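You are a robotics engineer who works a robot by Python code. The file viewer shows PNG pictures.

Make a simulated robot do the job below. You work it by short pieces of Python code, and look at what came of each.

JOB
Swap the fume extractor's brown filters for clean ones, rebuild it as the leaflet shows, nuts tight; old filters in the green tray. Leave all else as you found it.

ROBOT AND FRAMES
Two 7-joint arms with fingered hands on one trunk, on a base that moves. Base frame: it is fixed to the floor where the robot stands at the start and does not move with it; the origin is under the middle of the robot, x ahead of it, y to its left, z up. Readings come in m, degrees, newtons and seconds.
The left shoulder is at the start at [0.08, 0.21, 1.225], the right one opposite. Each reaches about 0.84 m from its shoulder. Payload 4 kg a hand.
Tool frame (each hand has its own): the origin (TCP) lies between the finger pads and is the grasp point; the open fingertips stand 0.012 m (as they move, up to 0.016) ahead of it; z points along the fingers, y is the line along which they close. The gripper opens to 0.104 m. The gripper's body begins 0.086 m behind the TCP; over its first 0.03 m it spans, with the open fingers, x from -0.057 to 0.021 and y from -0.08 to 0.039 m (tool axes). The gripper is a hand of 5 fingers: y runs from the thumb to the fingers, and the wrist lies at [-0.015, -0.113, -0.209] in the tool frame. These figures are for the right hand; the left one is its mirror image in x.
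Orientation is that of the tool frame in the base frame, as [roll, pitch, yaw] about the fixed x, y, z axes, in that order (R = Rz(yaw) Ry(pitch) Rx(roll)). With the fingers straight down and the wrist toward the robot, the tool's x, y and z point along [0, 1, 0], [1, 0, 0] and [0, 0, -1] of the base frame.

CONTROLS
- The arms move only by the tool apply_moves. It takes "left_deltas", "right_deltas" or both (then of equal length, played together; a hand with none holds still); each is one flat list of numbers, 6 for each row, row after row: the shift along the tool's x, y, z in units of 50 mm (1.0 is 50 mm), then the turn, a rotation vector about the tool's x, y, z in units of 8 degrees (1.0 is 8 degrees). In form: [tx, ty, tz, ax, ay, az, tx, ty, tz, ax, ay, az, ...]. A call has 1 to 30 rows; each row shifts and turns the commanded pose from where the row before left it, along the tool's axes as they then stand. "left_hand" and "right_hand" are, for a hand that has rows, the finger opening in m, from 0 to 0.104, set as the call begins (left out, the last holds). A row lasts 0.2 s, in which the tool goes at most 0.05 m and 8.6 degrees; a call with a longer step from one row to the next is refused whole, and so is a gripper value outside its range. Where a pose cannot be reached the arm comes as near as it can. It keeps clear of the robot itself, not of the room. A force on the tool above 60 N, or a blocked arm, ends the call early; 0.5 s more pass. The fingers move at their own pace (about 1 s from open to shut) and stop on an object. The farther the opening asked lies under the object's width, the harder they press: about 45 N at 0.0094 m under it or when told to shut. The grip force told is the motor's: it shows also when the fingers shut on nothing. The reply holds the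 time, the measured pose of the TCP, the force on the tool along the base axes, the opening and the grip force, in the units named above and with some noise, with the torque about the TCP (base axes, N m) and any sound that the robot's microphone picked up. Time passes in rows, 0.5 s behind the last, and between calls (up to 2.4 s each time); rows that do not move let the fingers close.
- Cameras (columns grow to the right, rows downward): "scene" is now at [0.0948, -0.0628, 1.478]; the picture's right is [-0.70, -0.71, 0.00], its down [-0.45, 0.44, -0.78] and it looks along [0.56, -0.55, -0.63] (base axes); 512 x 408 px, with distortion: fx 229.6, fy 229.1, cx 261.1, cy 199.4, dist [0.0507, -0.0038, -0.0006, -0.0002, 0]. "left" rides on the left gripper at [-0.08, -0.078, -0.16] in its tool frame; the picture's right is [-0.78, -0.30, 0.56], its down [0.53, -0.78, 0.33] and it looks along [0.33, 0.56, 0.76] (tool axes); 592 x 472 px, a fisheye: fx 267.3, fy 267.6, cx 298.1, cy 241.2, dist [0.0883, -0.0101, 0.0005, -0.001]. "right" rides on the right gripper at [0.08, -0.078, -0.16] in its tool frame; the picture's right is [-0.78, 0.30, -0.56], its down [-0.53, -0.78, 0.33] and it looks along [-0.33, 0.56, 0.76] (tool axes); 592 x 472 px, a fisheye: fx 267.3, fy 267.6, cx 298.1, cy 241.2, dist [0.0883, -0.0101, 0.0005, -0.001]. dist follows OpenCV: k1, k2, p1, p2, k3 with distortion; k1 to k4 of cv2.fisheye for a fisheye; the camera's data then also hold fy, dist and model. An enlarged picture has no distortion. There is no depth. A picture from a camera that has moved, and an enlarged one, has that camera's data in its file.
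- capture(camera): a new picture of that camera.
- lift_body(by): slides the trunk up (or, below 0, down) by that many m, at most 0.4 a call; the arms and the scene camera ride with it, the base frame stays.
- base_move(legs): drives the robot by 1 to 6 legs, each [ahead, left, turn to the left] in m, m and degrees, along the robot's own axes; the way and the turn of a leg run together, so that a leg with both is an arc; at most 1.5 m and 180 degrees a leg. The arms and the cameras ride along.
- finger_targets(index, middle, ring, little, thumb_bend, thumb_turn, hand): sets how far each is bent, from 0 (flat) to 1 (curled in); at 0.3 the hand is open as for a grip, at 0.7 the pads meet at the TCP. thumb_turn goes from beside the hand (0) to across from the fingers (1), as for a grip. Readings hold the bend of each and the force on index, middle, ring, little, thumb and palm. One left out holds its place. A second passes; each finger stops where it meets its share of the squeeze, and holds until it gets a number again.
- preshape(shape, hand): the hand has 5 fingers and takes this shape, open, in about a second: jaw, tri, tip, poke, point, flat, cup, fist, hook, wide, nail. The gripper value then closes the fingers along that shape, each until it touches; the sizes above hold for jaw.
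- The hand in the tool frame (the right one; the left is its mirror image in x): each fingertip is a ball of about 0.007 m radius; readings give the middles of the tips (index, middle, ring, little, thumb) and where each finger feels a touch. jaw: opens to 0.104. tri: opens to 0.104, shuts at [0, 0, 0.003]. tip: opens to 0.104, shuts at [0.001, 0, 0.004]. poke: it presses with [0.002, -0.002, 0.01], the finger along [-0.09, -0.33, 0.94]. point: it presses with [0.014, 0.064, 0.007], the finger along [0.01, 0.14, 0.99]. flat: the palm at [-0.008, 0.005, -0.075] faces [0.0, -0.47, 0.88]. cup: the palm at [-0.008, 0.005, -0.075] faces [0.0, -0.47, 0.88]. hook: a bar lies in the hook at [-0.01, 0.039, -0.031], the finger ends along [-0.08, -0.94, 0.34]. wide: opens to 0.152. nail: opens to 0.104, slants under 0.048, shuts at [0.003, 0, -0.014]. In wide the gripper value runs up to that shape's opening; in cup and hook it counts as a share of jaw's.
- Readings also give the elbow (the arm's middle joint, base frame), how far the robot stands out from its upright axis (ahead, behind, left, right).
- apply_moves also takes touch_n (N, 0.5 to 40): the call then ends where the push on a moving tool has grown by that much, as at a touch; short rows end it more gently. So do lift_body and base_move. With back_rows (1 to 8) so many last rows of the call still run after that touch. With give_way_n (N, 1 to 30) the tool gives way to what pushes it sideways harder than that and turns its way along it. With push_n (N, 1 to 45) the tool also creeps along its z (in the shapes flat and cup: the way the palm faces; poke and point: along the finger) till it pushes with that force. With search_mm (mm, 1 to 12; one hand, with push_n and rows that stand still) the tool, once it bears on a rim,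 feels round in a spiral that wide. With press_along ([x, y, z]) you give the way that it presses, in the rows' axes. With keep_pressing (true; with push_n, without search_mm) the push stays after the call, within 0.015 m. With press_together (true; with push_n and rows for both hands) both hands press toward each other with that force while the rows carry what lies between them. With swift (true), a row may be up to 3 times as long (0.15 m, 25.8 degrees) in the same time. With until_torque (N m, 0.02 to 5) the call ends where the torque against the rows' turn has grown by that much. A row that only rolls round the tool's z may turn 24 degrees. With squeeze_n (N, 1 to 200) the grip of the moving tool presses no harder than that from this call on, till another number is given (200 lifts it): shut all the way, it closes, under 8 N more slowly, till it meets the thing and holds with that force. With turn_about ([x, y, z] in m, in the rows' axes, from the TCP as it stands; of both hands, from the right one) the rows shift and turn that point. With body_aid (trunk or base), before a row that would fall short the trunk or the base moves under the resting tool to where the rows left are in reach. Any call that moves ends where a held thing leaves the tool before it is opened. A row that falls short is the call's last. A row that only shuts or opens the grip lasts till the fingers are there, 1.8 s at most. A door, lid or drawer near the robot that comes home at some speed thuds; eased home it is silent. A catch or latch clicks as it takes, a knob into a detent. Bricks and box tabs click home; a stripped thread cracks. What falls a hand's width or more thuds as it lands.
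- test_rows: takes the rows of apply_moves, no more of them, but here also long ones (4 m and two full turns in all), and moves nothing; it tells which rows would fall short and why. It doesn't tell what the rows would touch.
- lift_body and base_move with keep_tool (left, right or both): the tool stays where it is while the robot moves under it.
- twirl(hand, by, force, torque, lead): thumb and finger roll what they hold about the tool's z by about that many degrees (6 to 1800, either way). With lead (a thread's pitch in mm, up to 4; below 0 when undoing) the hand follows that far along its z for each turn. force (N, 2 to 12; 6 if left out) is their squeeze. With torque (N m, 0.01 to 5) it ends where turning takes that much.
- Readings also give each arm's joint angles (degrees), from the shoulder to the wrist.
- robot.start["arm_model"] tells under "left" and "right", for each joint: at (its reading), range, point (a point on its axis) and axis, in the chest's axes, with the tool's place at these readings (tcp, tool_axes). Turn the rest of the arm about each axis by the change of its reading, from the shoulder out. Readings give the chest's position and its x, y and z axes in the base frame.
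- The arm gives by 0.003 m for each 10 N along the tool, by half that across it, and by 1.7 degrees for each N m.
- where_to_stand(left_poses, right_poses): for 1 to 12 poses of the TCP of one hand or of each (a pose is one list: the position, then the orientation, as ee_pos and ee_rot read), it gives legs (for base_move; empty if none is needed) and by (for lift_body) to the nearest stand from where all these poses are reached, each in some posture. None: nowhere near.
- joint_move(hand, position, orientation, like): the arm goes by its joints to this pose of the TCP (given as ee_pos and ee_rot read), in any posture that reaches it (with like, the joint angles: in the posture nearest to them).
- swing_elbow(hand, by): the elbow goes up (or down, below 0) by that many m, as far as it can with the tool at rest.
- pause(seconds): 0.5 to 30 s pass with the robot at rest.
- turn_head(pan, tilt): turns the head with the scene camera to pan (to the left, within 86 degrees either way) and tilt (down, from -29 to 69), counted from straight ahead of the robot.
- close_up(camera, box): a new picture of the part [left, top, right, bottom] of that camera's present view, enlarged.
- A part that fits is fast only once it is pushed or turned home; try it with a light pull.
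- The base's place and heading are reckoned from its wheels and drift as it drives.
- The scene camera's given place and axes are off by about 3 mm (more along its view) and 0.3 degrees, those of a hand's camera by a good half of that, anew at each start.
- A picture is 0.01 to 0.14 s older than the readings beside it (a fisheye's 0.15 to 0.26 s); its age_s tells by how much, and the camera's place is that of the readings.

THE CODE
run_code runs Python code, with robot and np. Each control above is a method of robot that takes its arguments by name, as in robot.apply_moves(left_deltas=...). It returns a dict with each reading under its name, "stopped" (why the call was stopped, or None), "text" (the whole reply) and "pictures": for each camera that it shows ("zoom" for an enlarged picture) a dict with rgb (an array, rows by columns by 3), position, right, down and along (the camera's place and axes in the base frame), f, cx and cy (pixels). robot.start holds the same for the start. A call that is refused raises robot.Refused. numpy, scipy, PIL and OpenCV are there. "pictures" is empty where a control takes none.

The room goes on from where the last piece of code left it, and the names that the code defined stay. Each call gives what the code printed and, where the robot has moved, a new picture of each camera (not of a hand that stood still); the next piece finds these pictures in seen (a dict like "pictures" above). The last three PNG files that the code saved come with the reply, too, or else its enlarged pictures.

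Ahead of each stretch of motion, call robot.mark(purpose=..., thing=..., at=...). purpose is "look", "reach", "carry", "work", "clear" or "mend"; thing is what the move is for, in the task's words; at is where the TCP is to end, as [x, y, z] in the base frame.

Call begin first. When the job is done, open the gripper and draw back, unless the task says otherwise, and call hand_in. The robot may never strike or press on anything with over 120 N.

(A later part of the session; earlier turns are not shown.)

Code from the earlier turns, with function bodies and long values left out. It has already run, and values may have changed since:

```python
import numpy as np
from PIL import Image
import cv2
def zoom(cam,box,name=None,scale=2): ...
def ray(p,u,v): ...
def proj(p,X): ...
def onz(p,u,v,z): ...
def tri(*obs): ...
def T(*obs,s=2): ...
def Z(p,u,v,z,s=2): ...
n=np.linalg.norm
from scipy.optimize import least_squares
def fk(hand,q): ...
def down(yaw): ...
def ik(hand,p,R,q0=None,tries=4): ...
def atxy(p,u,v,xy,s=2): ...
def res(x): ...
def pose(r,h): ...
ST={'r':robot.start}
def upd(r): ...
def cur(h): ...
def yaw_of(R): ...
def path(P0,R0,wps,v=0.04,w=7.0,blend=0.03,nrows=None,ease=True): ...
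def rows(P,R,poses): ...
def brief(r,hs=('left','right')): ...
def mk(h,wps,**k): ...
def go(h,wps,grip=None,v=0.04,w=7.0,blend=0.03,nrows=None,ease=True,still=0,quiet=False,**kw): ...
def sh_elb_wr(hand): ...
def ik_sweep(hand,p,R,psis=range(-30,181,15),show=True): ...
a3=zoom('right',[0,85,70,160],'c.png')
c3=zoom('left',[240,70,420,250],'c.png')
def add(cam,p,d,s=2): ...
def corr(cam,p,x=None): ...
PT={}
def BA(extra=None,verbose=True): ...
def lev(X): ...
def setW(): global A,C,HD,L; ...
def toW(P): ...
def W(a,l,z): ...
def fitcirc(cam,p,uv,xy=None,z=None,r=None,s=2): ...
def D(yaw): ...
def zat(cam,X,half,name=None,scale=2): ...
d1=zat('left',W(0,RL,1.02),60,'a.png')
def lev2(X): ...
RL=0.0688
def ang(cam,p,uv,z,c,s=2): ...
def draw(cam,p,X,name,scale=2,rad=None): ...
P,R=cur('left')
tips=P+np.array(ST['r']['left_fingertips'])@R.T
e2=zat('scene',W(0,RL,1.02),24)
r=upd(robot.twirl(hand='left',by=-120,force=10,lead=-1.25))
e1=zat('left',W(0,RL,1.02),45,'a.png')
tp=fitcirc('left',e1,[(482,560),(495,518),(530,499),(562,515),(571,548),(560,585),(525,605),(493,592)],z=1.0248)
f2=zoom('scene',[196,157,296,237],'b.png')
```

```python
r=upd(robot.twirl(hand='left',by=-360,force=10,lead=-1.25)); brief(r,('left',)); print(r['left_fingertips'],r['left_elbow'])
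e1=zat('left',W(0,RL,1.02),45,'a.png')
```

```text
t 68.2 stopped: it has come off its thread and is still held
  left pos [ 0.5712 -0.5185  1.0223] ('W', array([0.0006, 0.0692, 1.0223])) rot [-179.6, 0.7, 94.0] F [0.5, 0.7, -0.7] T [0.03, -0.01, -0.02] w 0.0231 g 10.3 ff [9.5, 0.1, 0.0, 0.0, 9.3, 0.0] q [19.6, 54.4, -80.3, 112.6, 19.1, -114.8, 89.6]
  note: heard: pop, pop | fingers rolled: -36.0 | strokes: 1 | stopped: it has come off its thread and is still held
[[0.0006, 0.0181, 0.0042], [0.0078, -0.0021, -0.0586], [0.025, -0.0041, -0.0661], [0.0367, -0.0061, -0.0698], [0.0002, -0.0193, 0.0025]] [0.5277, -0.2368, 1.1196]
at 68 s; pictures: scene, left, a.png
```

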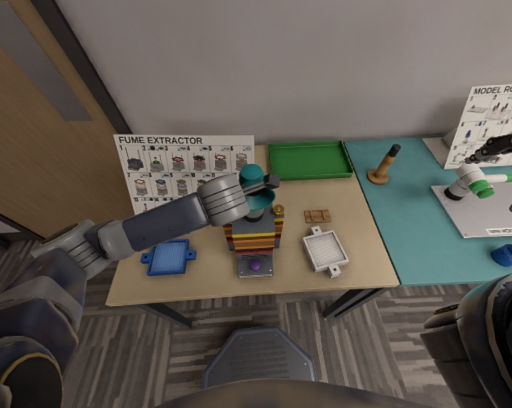

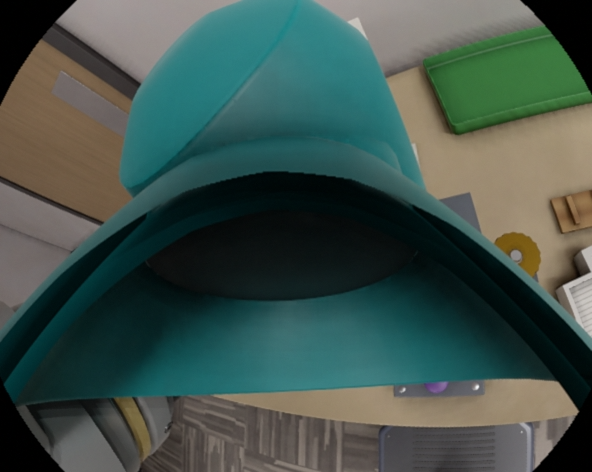

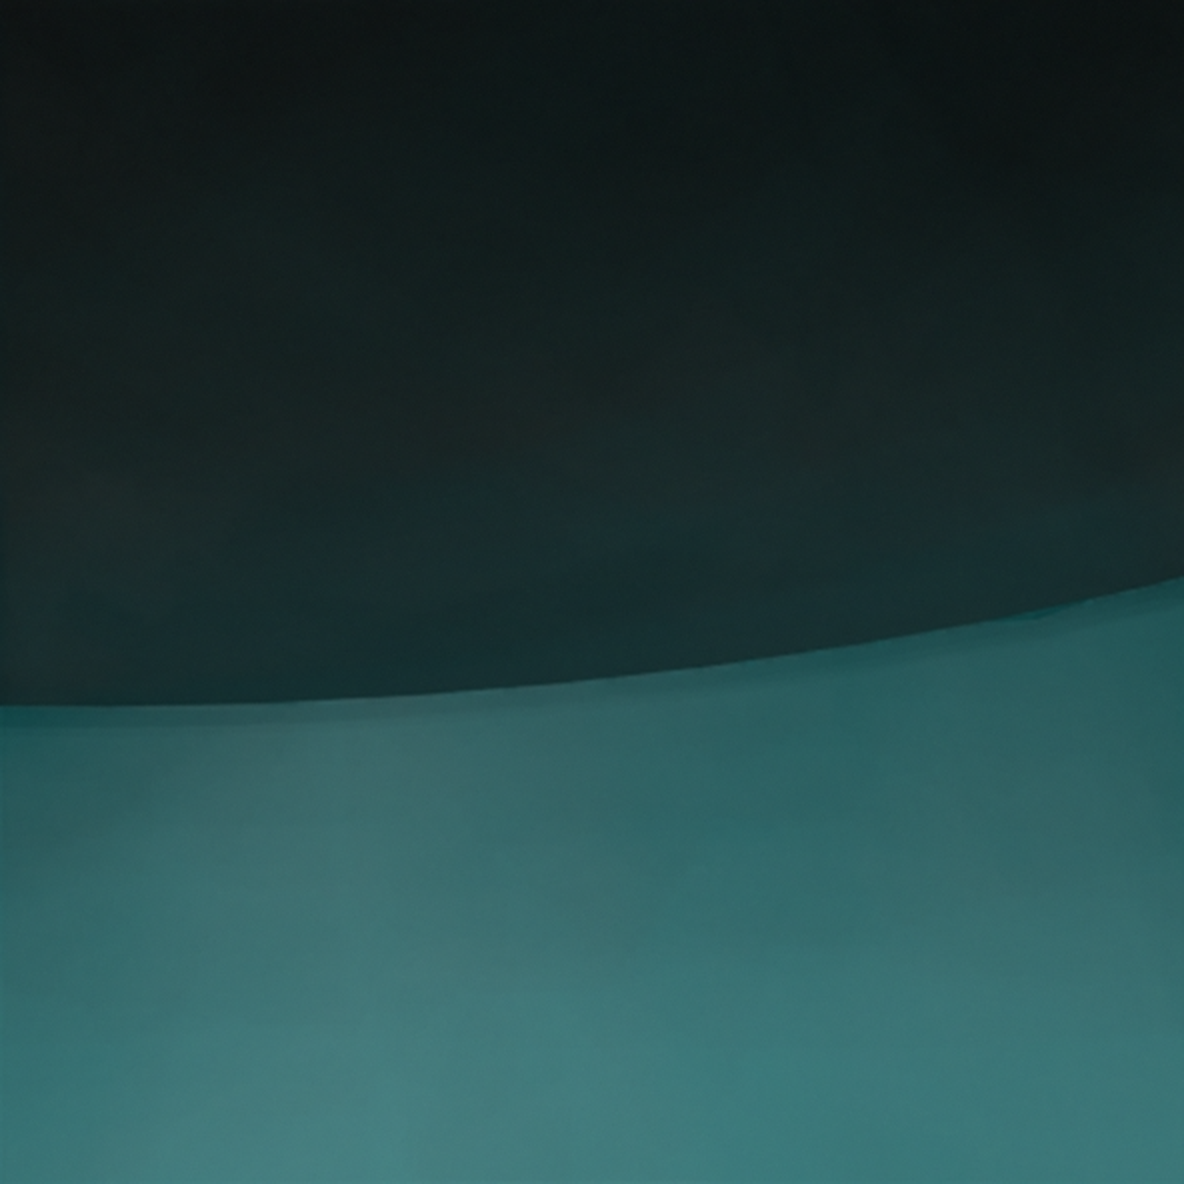

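```python
f3=zoom('scene',[196,157,296,237],'a.png')
f4=zoom('right',[0,0,110,170],'b.png')
f5=zoom('left',[370,160,592,420],'c.png')
print(ST['r']['text'])
```

```text
time_s: 68.2
left_ee_pos: [0.5712, -0.5185, 1.0223]
left_ee_rot: [-179.6, 0.7, 94.0]
left_contact_force: [0.5, 0.7, -0.7]
left_ft_torque: [0.03, -0.01, -0.02]
left_gripper_width: 0.0231
left_grasp_force: 10.3
left_shape: tip
left_bend: [0.61, 1.0, 1.0, 1.0, 0.6, 1.0]
left_finger forces: [9.5, 0.1, 0.0, 0.0, 9.3, 0.0]
left_fingertips: [[0.0006, 0.0181, 0.0042], [0.0078, -0.0021, -0.0586], [0.025, -0.0041, -0.0661], [0.0367, -0.0061, -0.0698], [0.0002, -0.0193, 0.0025]]
left_touch: [[0.0002, 0.0138, 0.0041], -, -, -, [0.0001, -0.0152, 0.0028]]
left_joint angles: [19.6, 54.4, -80.3, 112.6, 19.1, -114.8, 89.6]
left_elbow: [0.5277, -0.2368, 1.1196]
right_ee_pos: [0.3451, -0.9948, 1.1796]
right_ee_rot: [-179.8, -0.1, 72.8]
right_contact_force: [0.2, -0.5, -0.4]
right_ft_torque: [-0.03, 0.0, 0.01]
right_gripper_width: 0.1036
right_grasp_force: 0.0
right_shape: jaw
right_bend: [0.3, 0.3, 0.3, 0.3, 0.3, 0.97]
right_finger forces: [0.0, 0.0, 0.1, 0.0, 0.0, 0.1]
right_fingertips: [[0.0061, 0.0577, 0.0033], [-0.011, 0.058, 0.0044], [-0.0281, 0.059, 0.0002], [-0.0429, 0.0564, -0.0193], [0.0002, -0.0595, 0.0017]]
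right_joint angles: [82.5, 58.2, -26.9, 106.7, 65.1, -115.3, -9.3]
right_elbow: [0.1143, -0.9103, 1.1217]
trunk travel left (down, up): [-0.67, 0.17]
robot x, y, heading: [0.1495, -0.4417, -17.1]
stands out: [0.472, 0.27, 0.376, 0.529]
chest position: [0.1516, -0.4469, 1.2951]
chest axes: [[0.9557, -0.2943, -0.0021], [0.2943, 0.9557, 0.0008], [0.0017, -0.0014, 1.0]]
head pan, tilt: [-5.0, 55.0]
heard: pop, pop
fingers rolled: -36.0
strokes: 1
stopped: it has come off its thread and is still held
at 68 s; pictures: a.png, b.png, c.png
```

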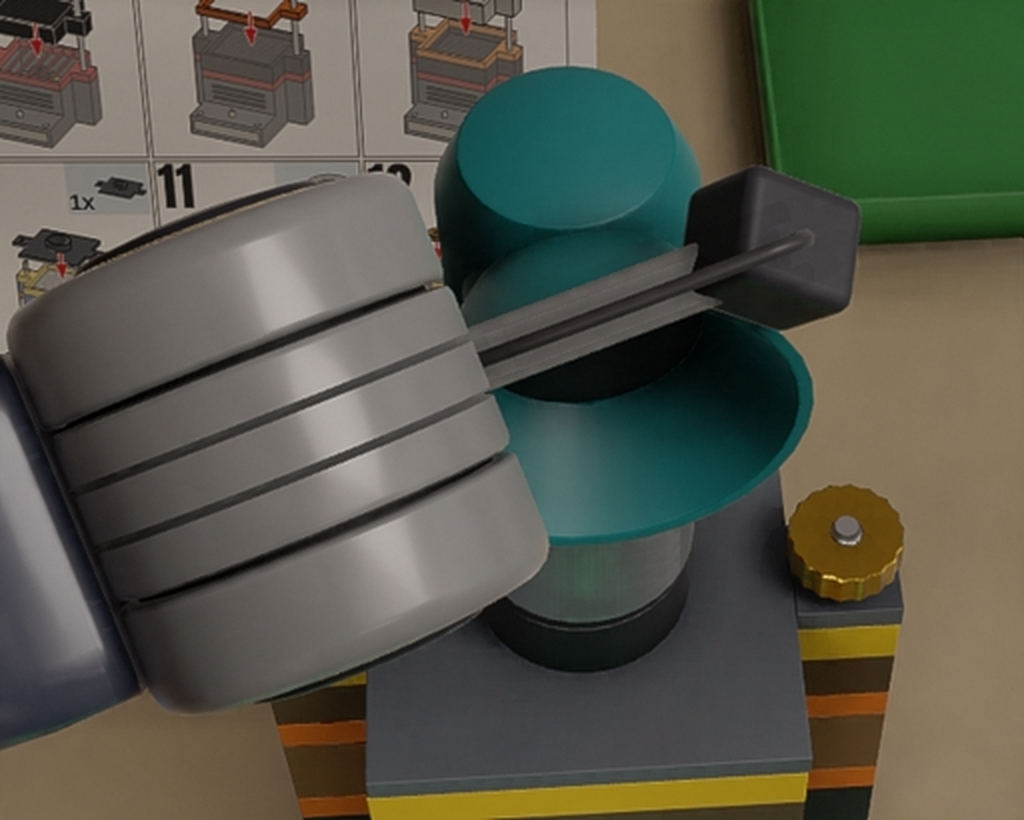

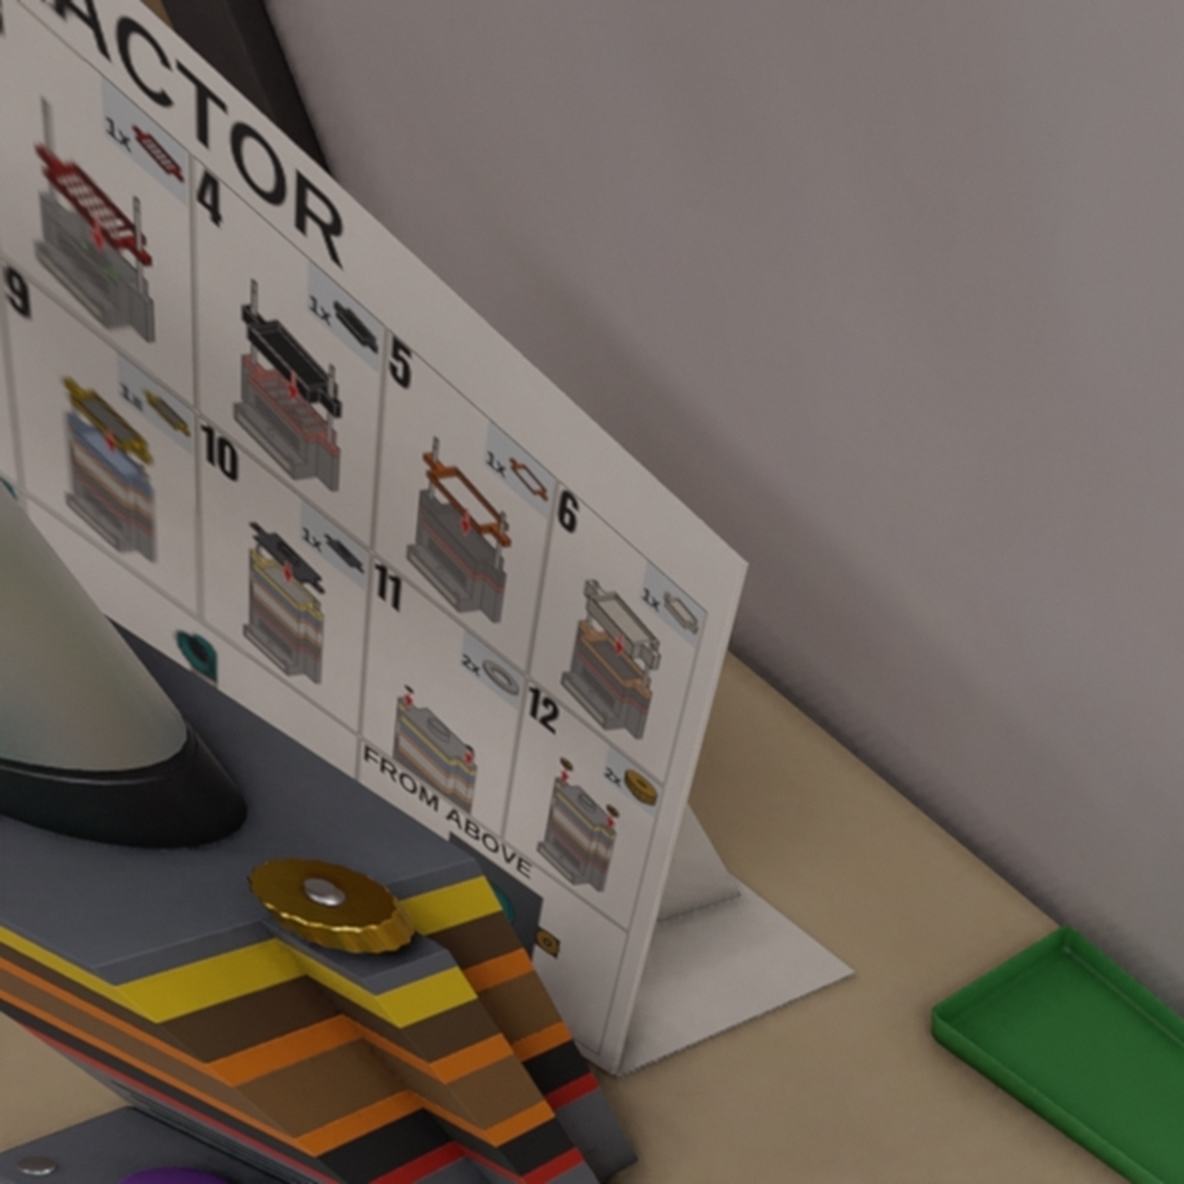

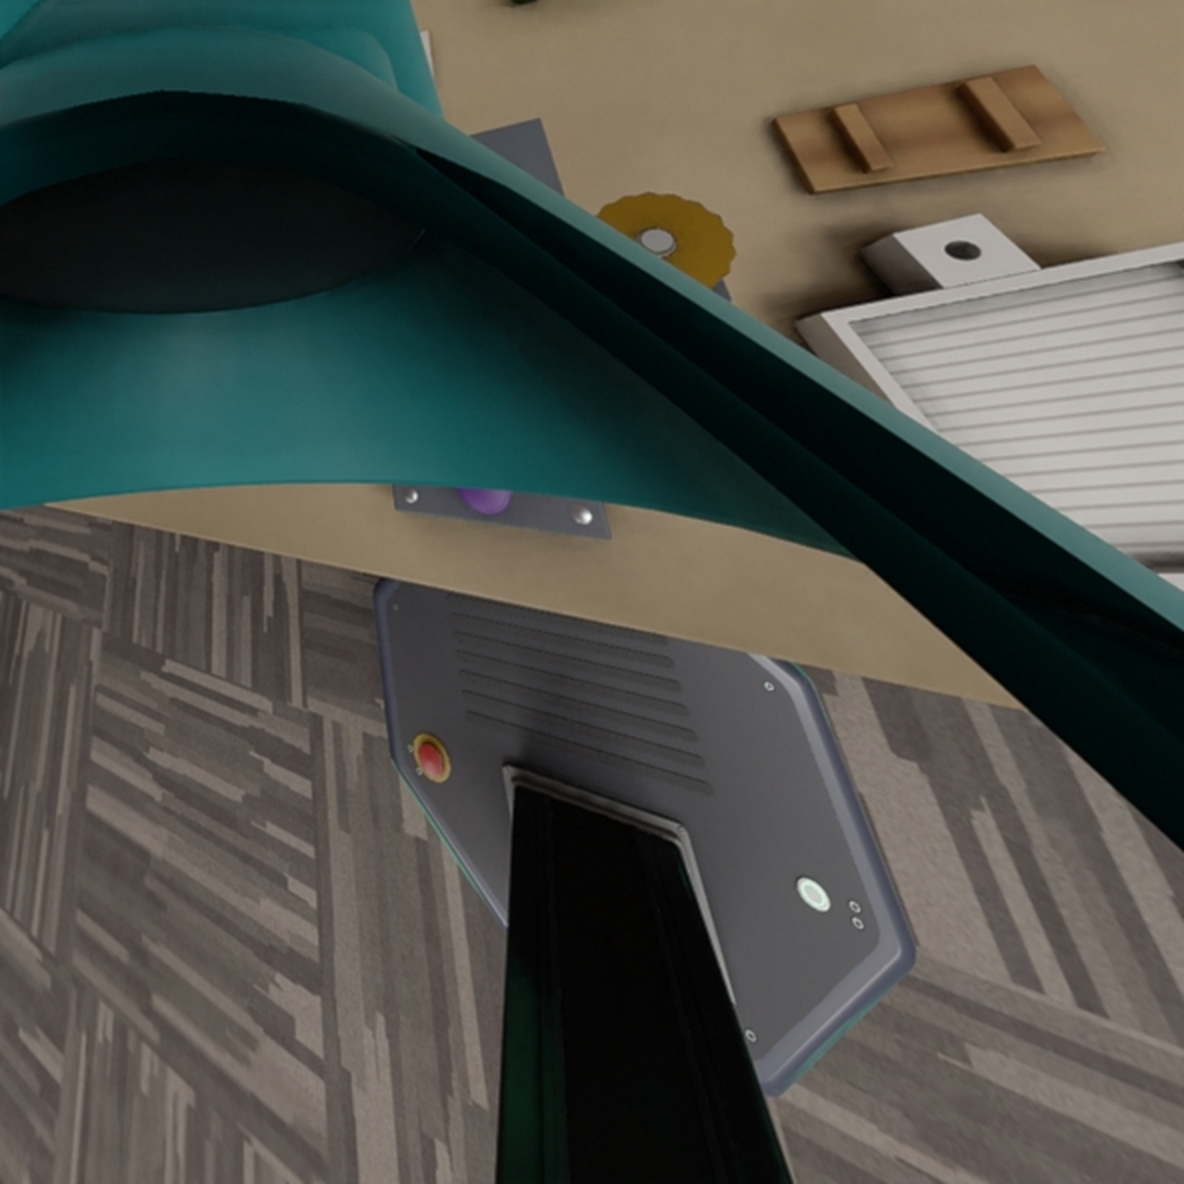

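```python
robot.mark(purpose='mend',thing='left hand away from the hood',at=list(W(0,RL,1.0223)))
r=upd(robot.apply_moves(left_deltas=[0]*18+[0,0,0,0,0,.6]*9,left_hand=0.038)); brief(r,('left',))
e1=zat('left',W(0,RL,1.02),45,'a.png')
f3=zoom('scene',[196,157,296,237],'b.png')
```

```text
t 71.8 stopped: None
  left pos [ 0.5704 -0.5197  1.0208] ('W', array([0.0002, 0.0679, 1.0208])) rot [179.6, 0.4, 50.8] F [-0.5, -1.1, 0.0] T [-0.03, 0.0, 0.01] w 0.0382 g 0.0 ff [0.0, 0.0, 0.0, 0.0, 0.0, 0.1] q [40.7, 52.1, -83.9, 119.3, 30.9, -85.2, 43.9]
  note: left joints allow a turn about the tool's z of: [220.0, -40.0]
at 72 s; pictures: scene, left, a.png, b.png
```

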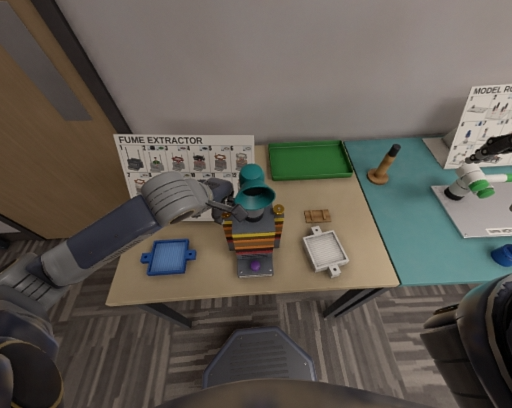

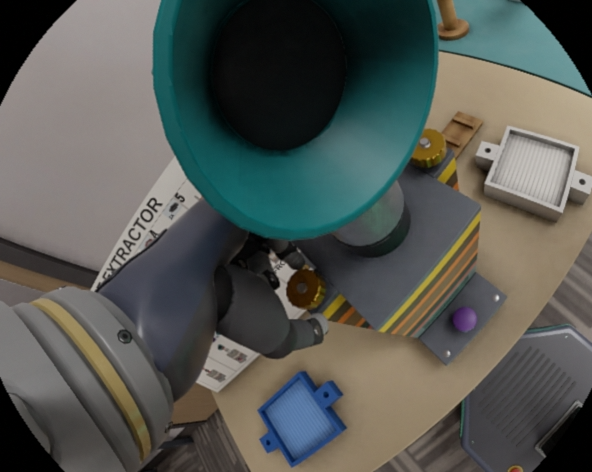

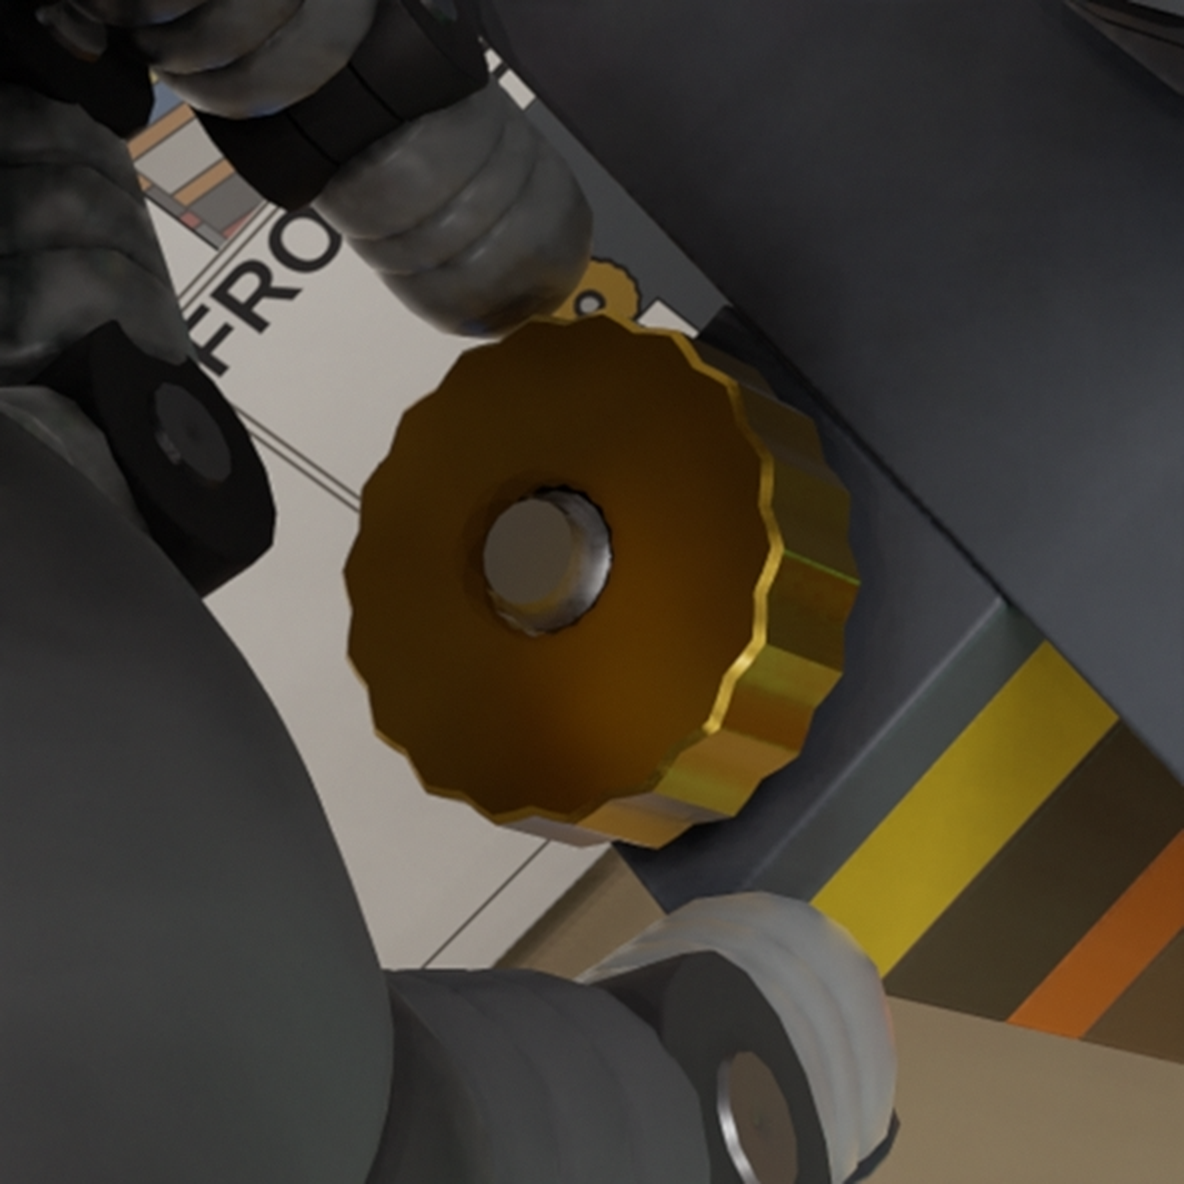

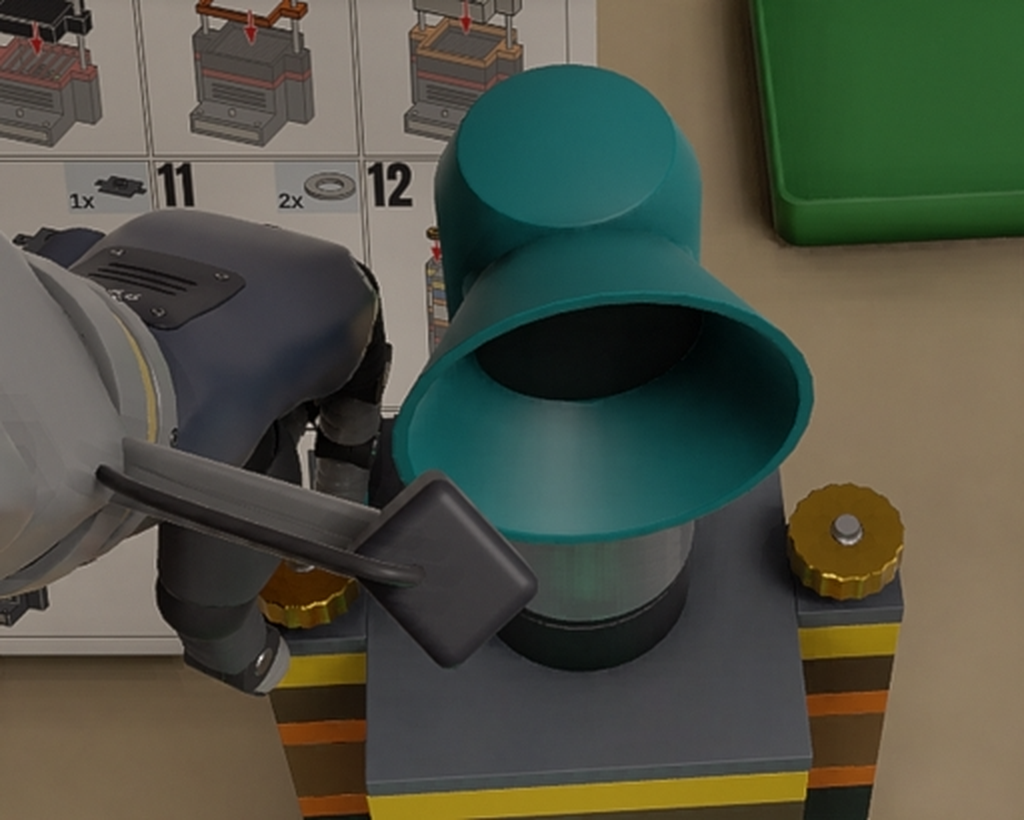

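```python
def nutmeas(cam,p,tipuv,rimuv,s=2):
    tp=fitcirc(cam,p,tipuv,z=1.0248,s=s)[0]; nt=fitcirc(cam,p,rimuv,xy=tp[:2],s=s)
    q=corr(cam,p); an=[np.arctan2(*(toW(Z(q,u,v,nt[0][2],s))[:2]-toW(tp[:3])[:2])[::-1]) for u,v in rimuv]
    ph=np.degrees(np.angle(np.mean(np.exp(18j*np.array(an)))))/18%20
    print('tipW',toW(tp[:3]),'protrusion mm',round((1.0248-nt[0][2])*1000,2),'r',round(nt[0][3]*1000,2),'phase',round(ph,1),'res',round(nt[1]*1000,2))
nutmeas('left',d1,[(522,556),(530,527),(553,515),(576,525),(584,550),(576,578),(553,591),(530,581)],[(708,461),(725,518),(722,578),(705,641),(672,691),(622,727),(430,543),(427,600),(445,487),(524,401),(577,387),(629,391),(441,657),(471,705),(515,734)])
nutmeas('left',e1,[(483,560),(495,517),(530,498),(562,513),(572,548),(560,585),(525,604),(494,592)],[(734,382),(769,459),(782,549),(764,644),(716,730),(655,790),(343,572),(347,656),(374,734),(422,795),(604,313),(680,333),(360,489),(404,413),(496,824)])
sc=seen['scene']; q=corr('scene',sc)
for nm,u,v,z in [('leafBL',136,222,.8),('tFL',108,306,.8),('tFR',399,285,.8),('tBR',347,140,.8)]: print(nm,toW(onz(q,u,v,z)))
q=corr('scene',f3); print('leaf bottom',toW(Z(q,0,656,.8)),toW(Z(q,200,654,.8)))
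print('leaf top',T((corr('left',c3),375,52),(corr('right',a3),781,587))); print(toW(T((corr('left',c3),375,52),(corr('right',a3),781,587))[0]))
print('hood top',fitcirc('scene',f3,[(456,150),(480,98),(565,65),(650,95),(676,145),(650,198),(570,226),(485,202)],r=0.0224))
for nm,(u,v) in dict(top=(566,146)).items(): print(toW(Z(q,u,v,1.172)))
q=corr('scene',f2); print(toW(Z(q,557,143,1.172)))
```

```text
tipW [-0.0001  0.0687  1.0248] protrusion mm 2.84 r 14.76 phase 10.5 res 0.29
tipW [0.0013 0.0694 1.0248] protrusion mm 2.75 r 15.04 phase 3.7 res 0.31
leafBL [0.1149 0.4156 0.8   ]
tFL [-0.1577  0.4211  0.8   ]
tFR [-0.1486 -0.4297  0.8   ]
tBR [ 0.5051 -0.4526  0.8   ]
leaf bottom [0.1063 0.2062 0.8   ] [0.1032 0.1358 0.8   ]
leaf top (array([ 0.7753, -0.676 ,  1.0635]), [0.0002, 0.0002])
[ 0.2443 -0.0148  1.0635]
hood top (array([ 0.5559, -0.5891,  1.1626,  0.0224]), np.float64(0.0003917127177264883))
[-0.0004 -0.0026  1.172 ]
[ 0.0011 -0.0009  1.172 ]
at 72 s; pictures: none, as the robot has not moved
```

```python
wp=[(W(0,0.085,1.07),D(-24)),(W(0,0.11,1.205),D(-65)),(W(-0.002,-0.002,1.215),D(-83.5))]
t=robot.test_rows(left_deltas=mk('left',wp+[(W(-0.002,-0.002,1.138),D(-83.5)),(W(-0.002,-0.002,1.19),D(-83.5)),(W(0.02,0.15,1.19),D(-83.5)),(W(0.02,0.15,0.9),D(-83.5))])); print(t['text'])
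robot.mark(purpose='reach',thing='hood and tube of the fume extractor',at=list(W(-0.002,-0.002,1.138)))
r=go('left',wp,v=0.035)
r=upd(robot.preshape(shape='jaw',hand='left')); print(r['left_elbow'])
g1=zat('left',W(0,0,1.14),90,'a.png')
```

```text
every row is in reach
left fingertips at the last pose, as now bent (base frame): [[0.61, -0.472, 0.897], [0.625, -0.445, 0.948], [0.642, -0.445, 0.957], [0.654, -0.446, 0.963], [0.621, -0.42, 0.898]]
t 75.1 stopped: None
  left pos [ 0.5471 -0.5832  1.2184] ('W', array([-0.0016,  0.0002,  1.2184])) rot [179.9, 0.1, -12.1] F [0.4, -0.4, -0.2] T [-0.02, -0.01, 0.0] w 0.0382 g 0.0 ff [0.0, 0.1, 0.0, 0.0, 0.0, 0.0] q [20.2, 82.2, -52.0, 92.8, 92.8, -92.1, -13.9]
  note: left joints allow a turn about the tool's z of: [90.0, -120.0]
[0.5778, -0.2359, 1.2428]
at 78 s; pictures: scene, left, a.png
```

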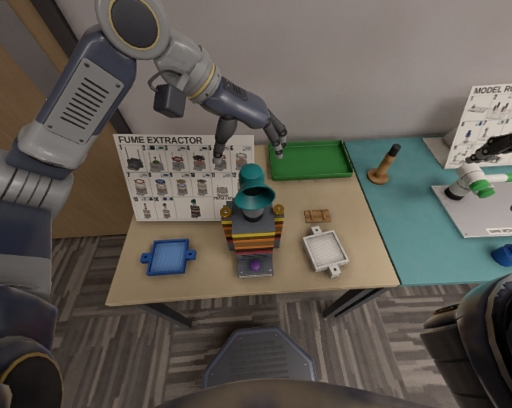

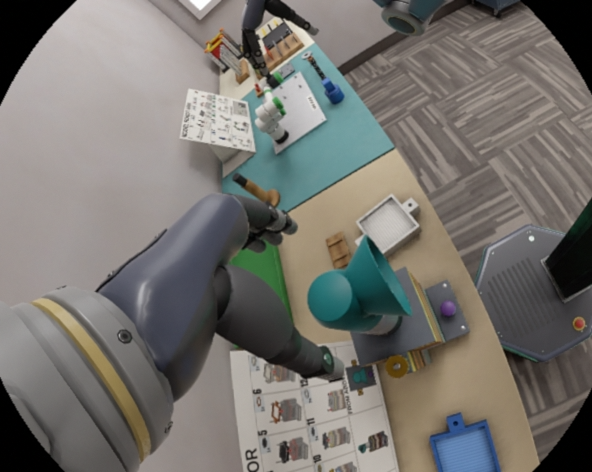

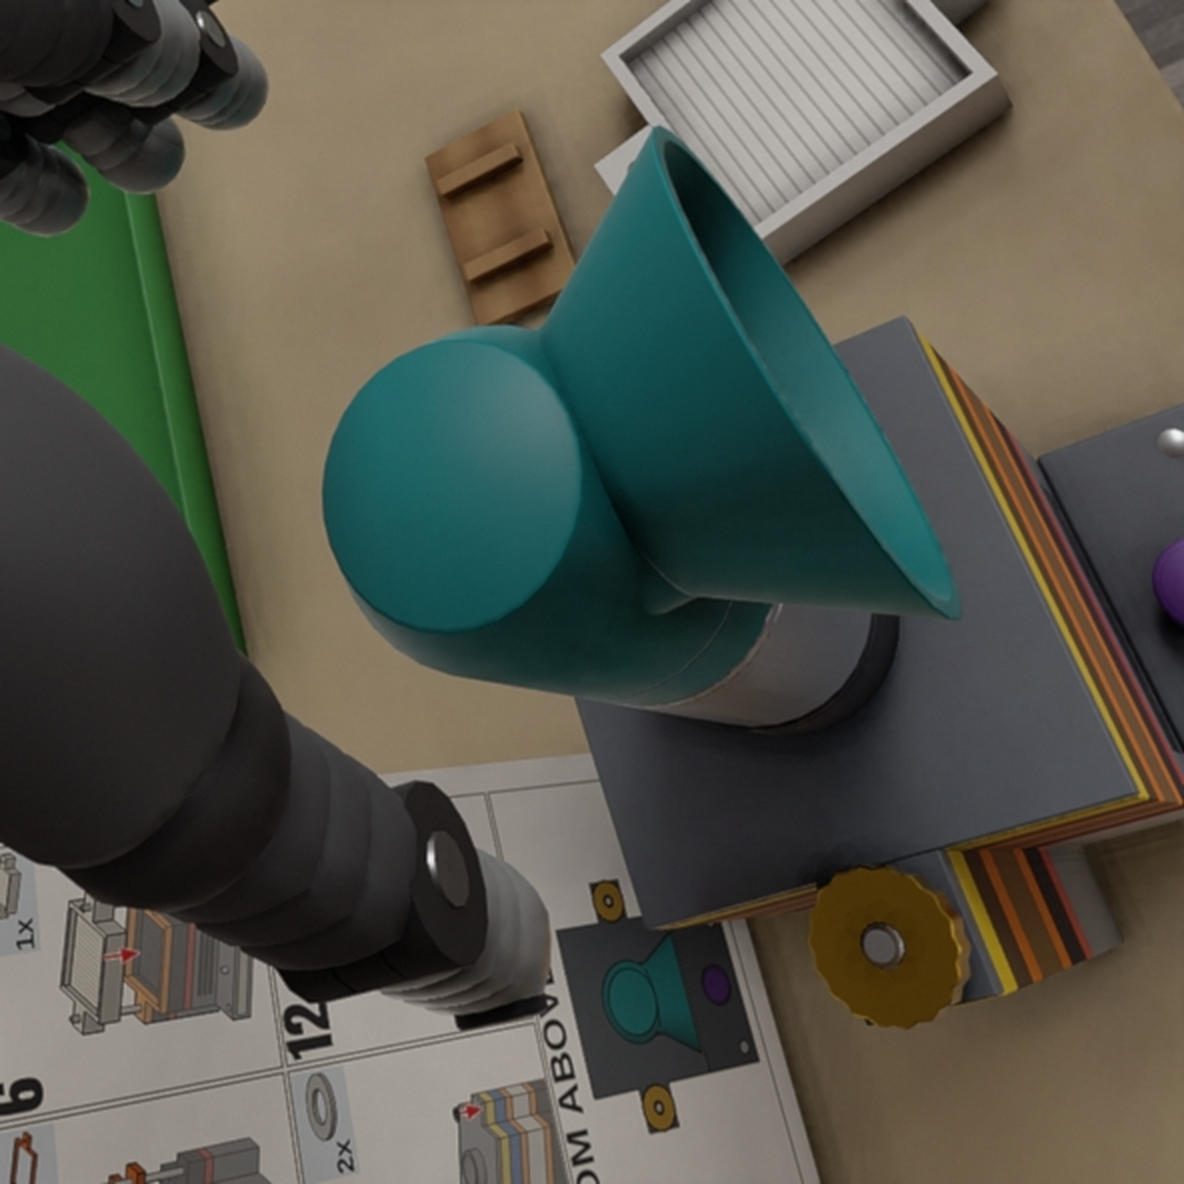

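```python
brief(ST['r'],('left',))
def fitcirc2(views,r0=0.02,z0=1.1,s=2):
    rs=[ray(corr(c,p),(u+.5)/s-.5,(v+.5)/s-.5) for c,p,uv in views for u,v in uv]
    f=lambda x:[n((o+d*(x[2]-o[2])/d[2])[:2]-x[:2])-x[3] for o,d in rs]
    X0=np.mean([o+d*(z0-o[2])/d[2] for o,d in rs],0)
    s_=least_squares(f,np.r_[X0,r0],x_scale=1e-3); return toW(s_.x[:3]),s_.x[3],np.abs(s_.fun).max()
print(fitcirc2([('scene',f3,[(456,150),(480,98),(565,65),(650,95),(676,145),(650,198),(570,226),(485,202)]),('left',g1,[(323,495),(355,395),(465,340),(550,385),(582,480),(550,580),(450,633),(360,595)])],z0=1.17))
for nm,uv in dict(rodL=(880,945),lidFR=(905,317),lidFL=(1136,790),lidBL=(653,929),wFL=(998,73),wBR=(602,57)).items():
    if nm in PT: print(nm,toW(Z(corr('left',g1),*uv,PT[nm][2]))-toW(PT[nm]))
```

```text
t 76.0 stopped: None
  left pos [ 0.5472 -0.5831  1.2184] ('W', array([-0.0015,  0.0004,  1.2184])) rot [179.9, 0.1, -12.1] F [0.5, 0.1, -0.2] T [-0.03, -0.02, 0.03] w 0.0926 g 0.1 ff [0.1, 0.0, 0.0, 0.0, 0.0, 0.0] q [20.2, 82.2, -52.0, 92.8, 92.8, -92.1, -13.9]
(array([-0.0003, -0.0027,  1.1726]), np.float64(0.021925636936814385), np.float64(0.0005965436780793858))
rodL [0.0002 0.0004 0.    ]
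lidFR [-0.0001  0.      0.    ]
lidFL [-0.0003 -0.0003  0.    ]
wFL [-0.0002  0.0007  0.    ]
wBR [-0.0002  0.0015  0.    ]
at 78 s; pictures: none, as the robot has not moved
```

```python
r=go('left',[(W(-0.0012,-0.0027,1.19),D(-83.5)),(W(-0.0012,-0.0027,1.140),D(-83.5))],grip=0.078,v=0.02)
r=upd(robot.apply_moves(left_deltas=[0]*18,left_hand=0.04,squeeze_n=20)); brief(r,('left',)); print(r['left_fingertips'],r.get('left_touch'))
P,R=cur('left'); DUCT0=(P.copy(),R.copy())
robot.mark(purpose='carry',thing='hood and tube',at=list(W(0.02,0.15,0.912)))
r=go('left',[(P+[0,0,0.03],R)],v=0.006,touch_n=15,still=2)
g2=zat('scene',W(0,0,1.08),45,'a.png')
```

```text
t 81.6 stopped: None
  left pos [ 0.5479 -0.5866  1.1397] ('W', array([ 0.0003, -0.0027,  1.1397])) rot [179.9, 0.1, -12.1] F [0.0, -0.5, -0.7] T [0.01, 0.03, -0.03] w 0.0773 g 0.0 ff [0.1, 0.0, 0.0, 0.1, 0.0, 0.0] q [23.1, 71.2, -59.7, 97.3, 84.8, -85.7, -17.9]
  note: left joints allow a turn about the tool's z of: [140.0, -180.0]
t 83.1 stopped: None
  left pos [ 0.5481 -0.5864  1.1401] ('W', array([ 0.0004, -0.0025,  1.1401])) rot [179.9, 0.1, -12.1] F [-0.7, 0.1, 0.4] T [0.08, 0.0, 0.02] w 0.0458 g 19.6 ff [10.7, 6.6, 0.0, 0.1, 17.6, 0.1] q [23.1, 71.3, -59.7, 97.2, 84.8, -85.7, -17.9]
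  note: left joints allow a turn about the tool's z of: [140.0, -180.0]
[[-0.0064, 0.0319, 0.004], [0.011, 0.0322, 0.004], [0.027, 0.0258, -0.0004], [0.0421, 0.0272, -0.0118], [-0.0001, -0.0311, 0.0027]] [[-0.0054, 0.0282, 0.0045], [0.0104, 0.0262, 0.003], None, None, [0.0005, -0.0263, 0.0028]]
t 85.5 stopped: None
  left pos [ 0.5477 -0.5854  1.1685] ('W', array([-0.0003, -0.0017,  1.1685])) rot [179.9, 0.1, -12.1] F [-0.3, -0.2, -1.8] T [0.0, 0.01, -0.01] w 0.045 g 20.1 ff [11.6, 6.4, 0.0, 0.0, 17.9, 0.1] q [21.8, 75.0, -56.4, 96.1, 87.5, -88.4, -16.2]
  note: left joints allow a turn about the tool's z of: [110.0, -150.0] | heard: snap
at 86 s; pictures: scene, left, a.png
```

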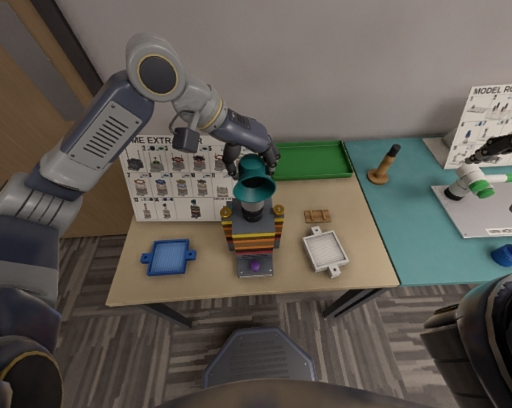

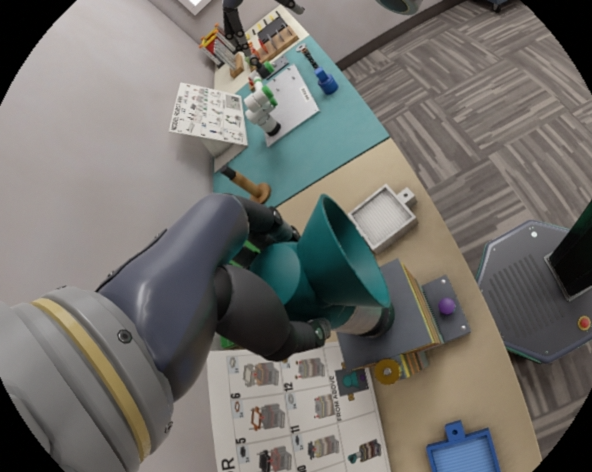

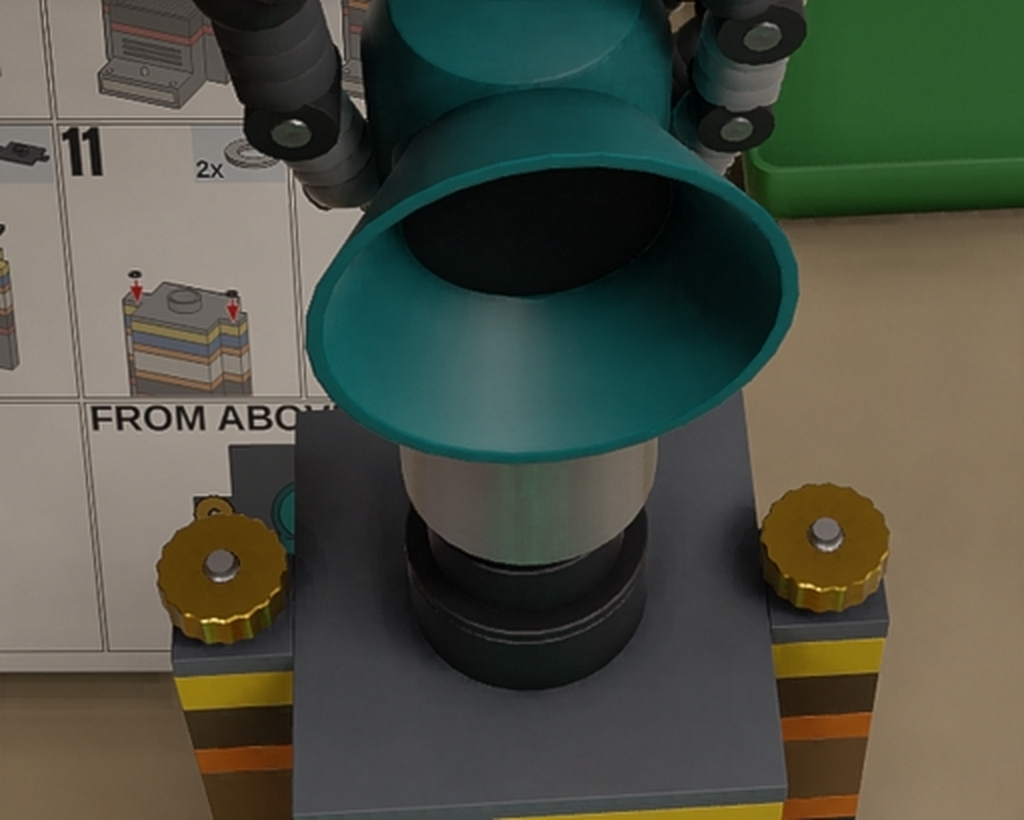

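```python
P,R=cur('left')
r=go('left',[(P+[0,0,0.02],R),(W(0.03,0.165,1.185),R),(W(0.03,0.165,0.93),R)],v=0.03,blend=0.04)
r=go('left',[(W(0.03,0.165,0.903),R)],v=0.004,touch_n=3,ease=False,still=0)
g3=zat('scene',W(0.03,0.13,0.87),50,'a.png')
```

```text
t 89.9 stopped: None
  left pos [ 0.6286 -0.4376  0.9307] ('W', array([0.0292, 0.1642, 0.9307])) rot [180.0, 0.2, -12.1] F [0.0, 0.0, -1.8] T [-0.01, 0.02, 0.02] w 0.0445 g 20.1 ff [11.6, 6.1, 0.0, 0.1, 17.2, 0.0] q [51.7, 43.7, -70.3, 85.3, 74.6, -83.2, -63.4]
  note: left joints allow a turn about the tool's z of: [130.0, -150.0]
t 92.3 stopped: stopped in row 7 (left hand): the force on the tool changed by as much as was asked; the commanded pose now lies on the row's line, as far along as the tool got
  left pos [ 0.6295 -0.4368  0.9059] ('W', array([0.0298, 0.1653, 0.9059])) rot [-179.9, 0.2, -12.1] F [-0.2, -0.4, -0.6] T [-0.01, 0.0, -0.01] w 0.0442 g 20.3 ff [11.4, 6.6, 0.0, 0.0, 17.3, 0.1] q [51.7, 41.5, -71.1, 82.5, 73.0, -81.2, -66.5]
  note: left joints allow a turn about the tool's z of: [130.0, -150.0] | stopped in row 7 (left hand): the force on the tool changed by as much as was asked; the commanded pose now lies on the row's line, as far along as the tool got
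at 92 s; pictures: scene, left, a.png
```

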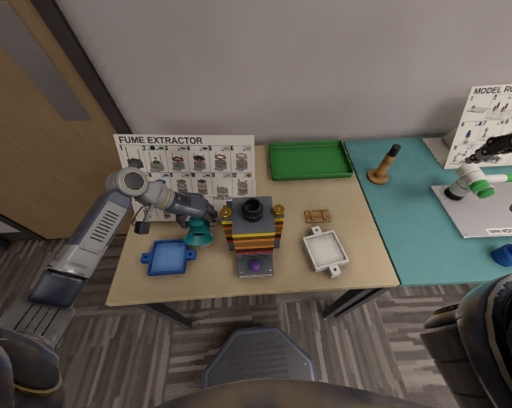

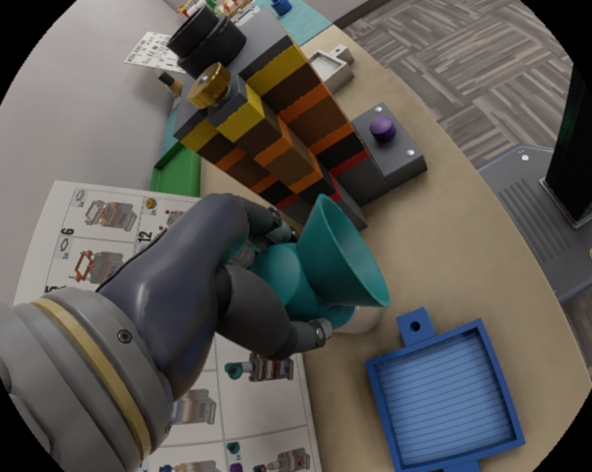

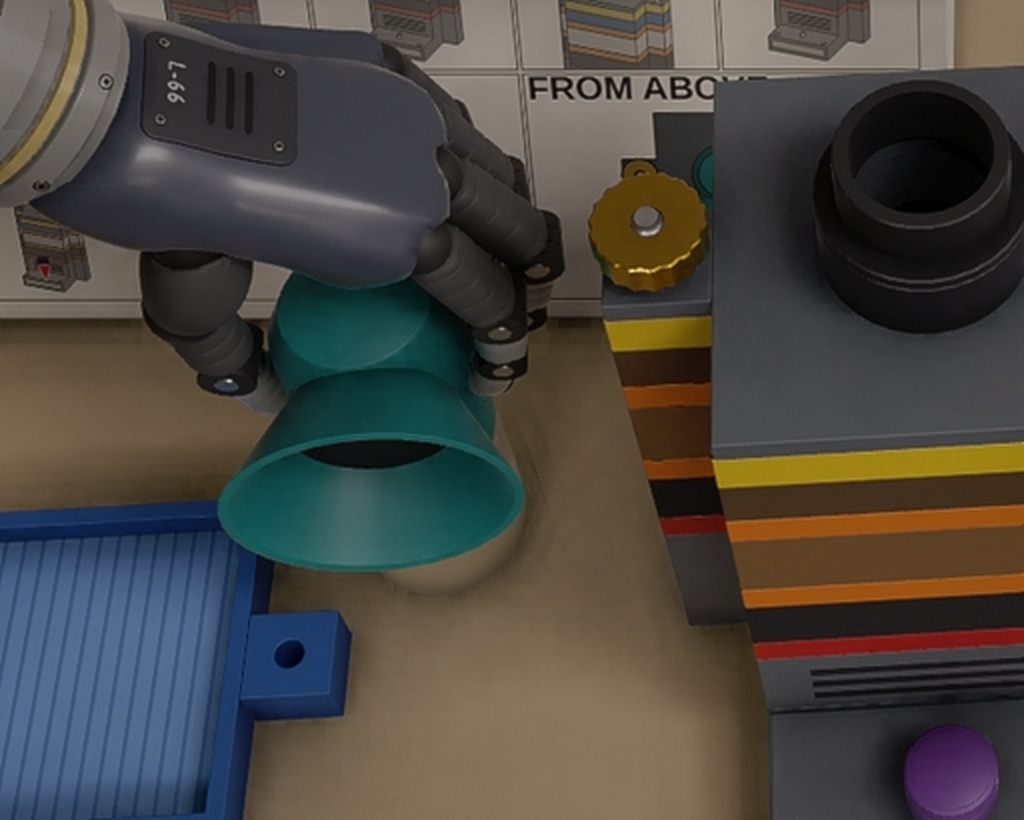

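```python
DUCT1=cur('left')
g4=zoom('left',[160,0,270,125],'a.png')
g5=zoom('left',[300,250,420,370],'b.png')
g6=zoom('scene',[215,190,293,232],'c.png')
```

```text
at 92 s; pictures: a.png, b.png, c.png
```

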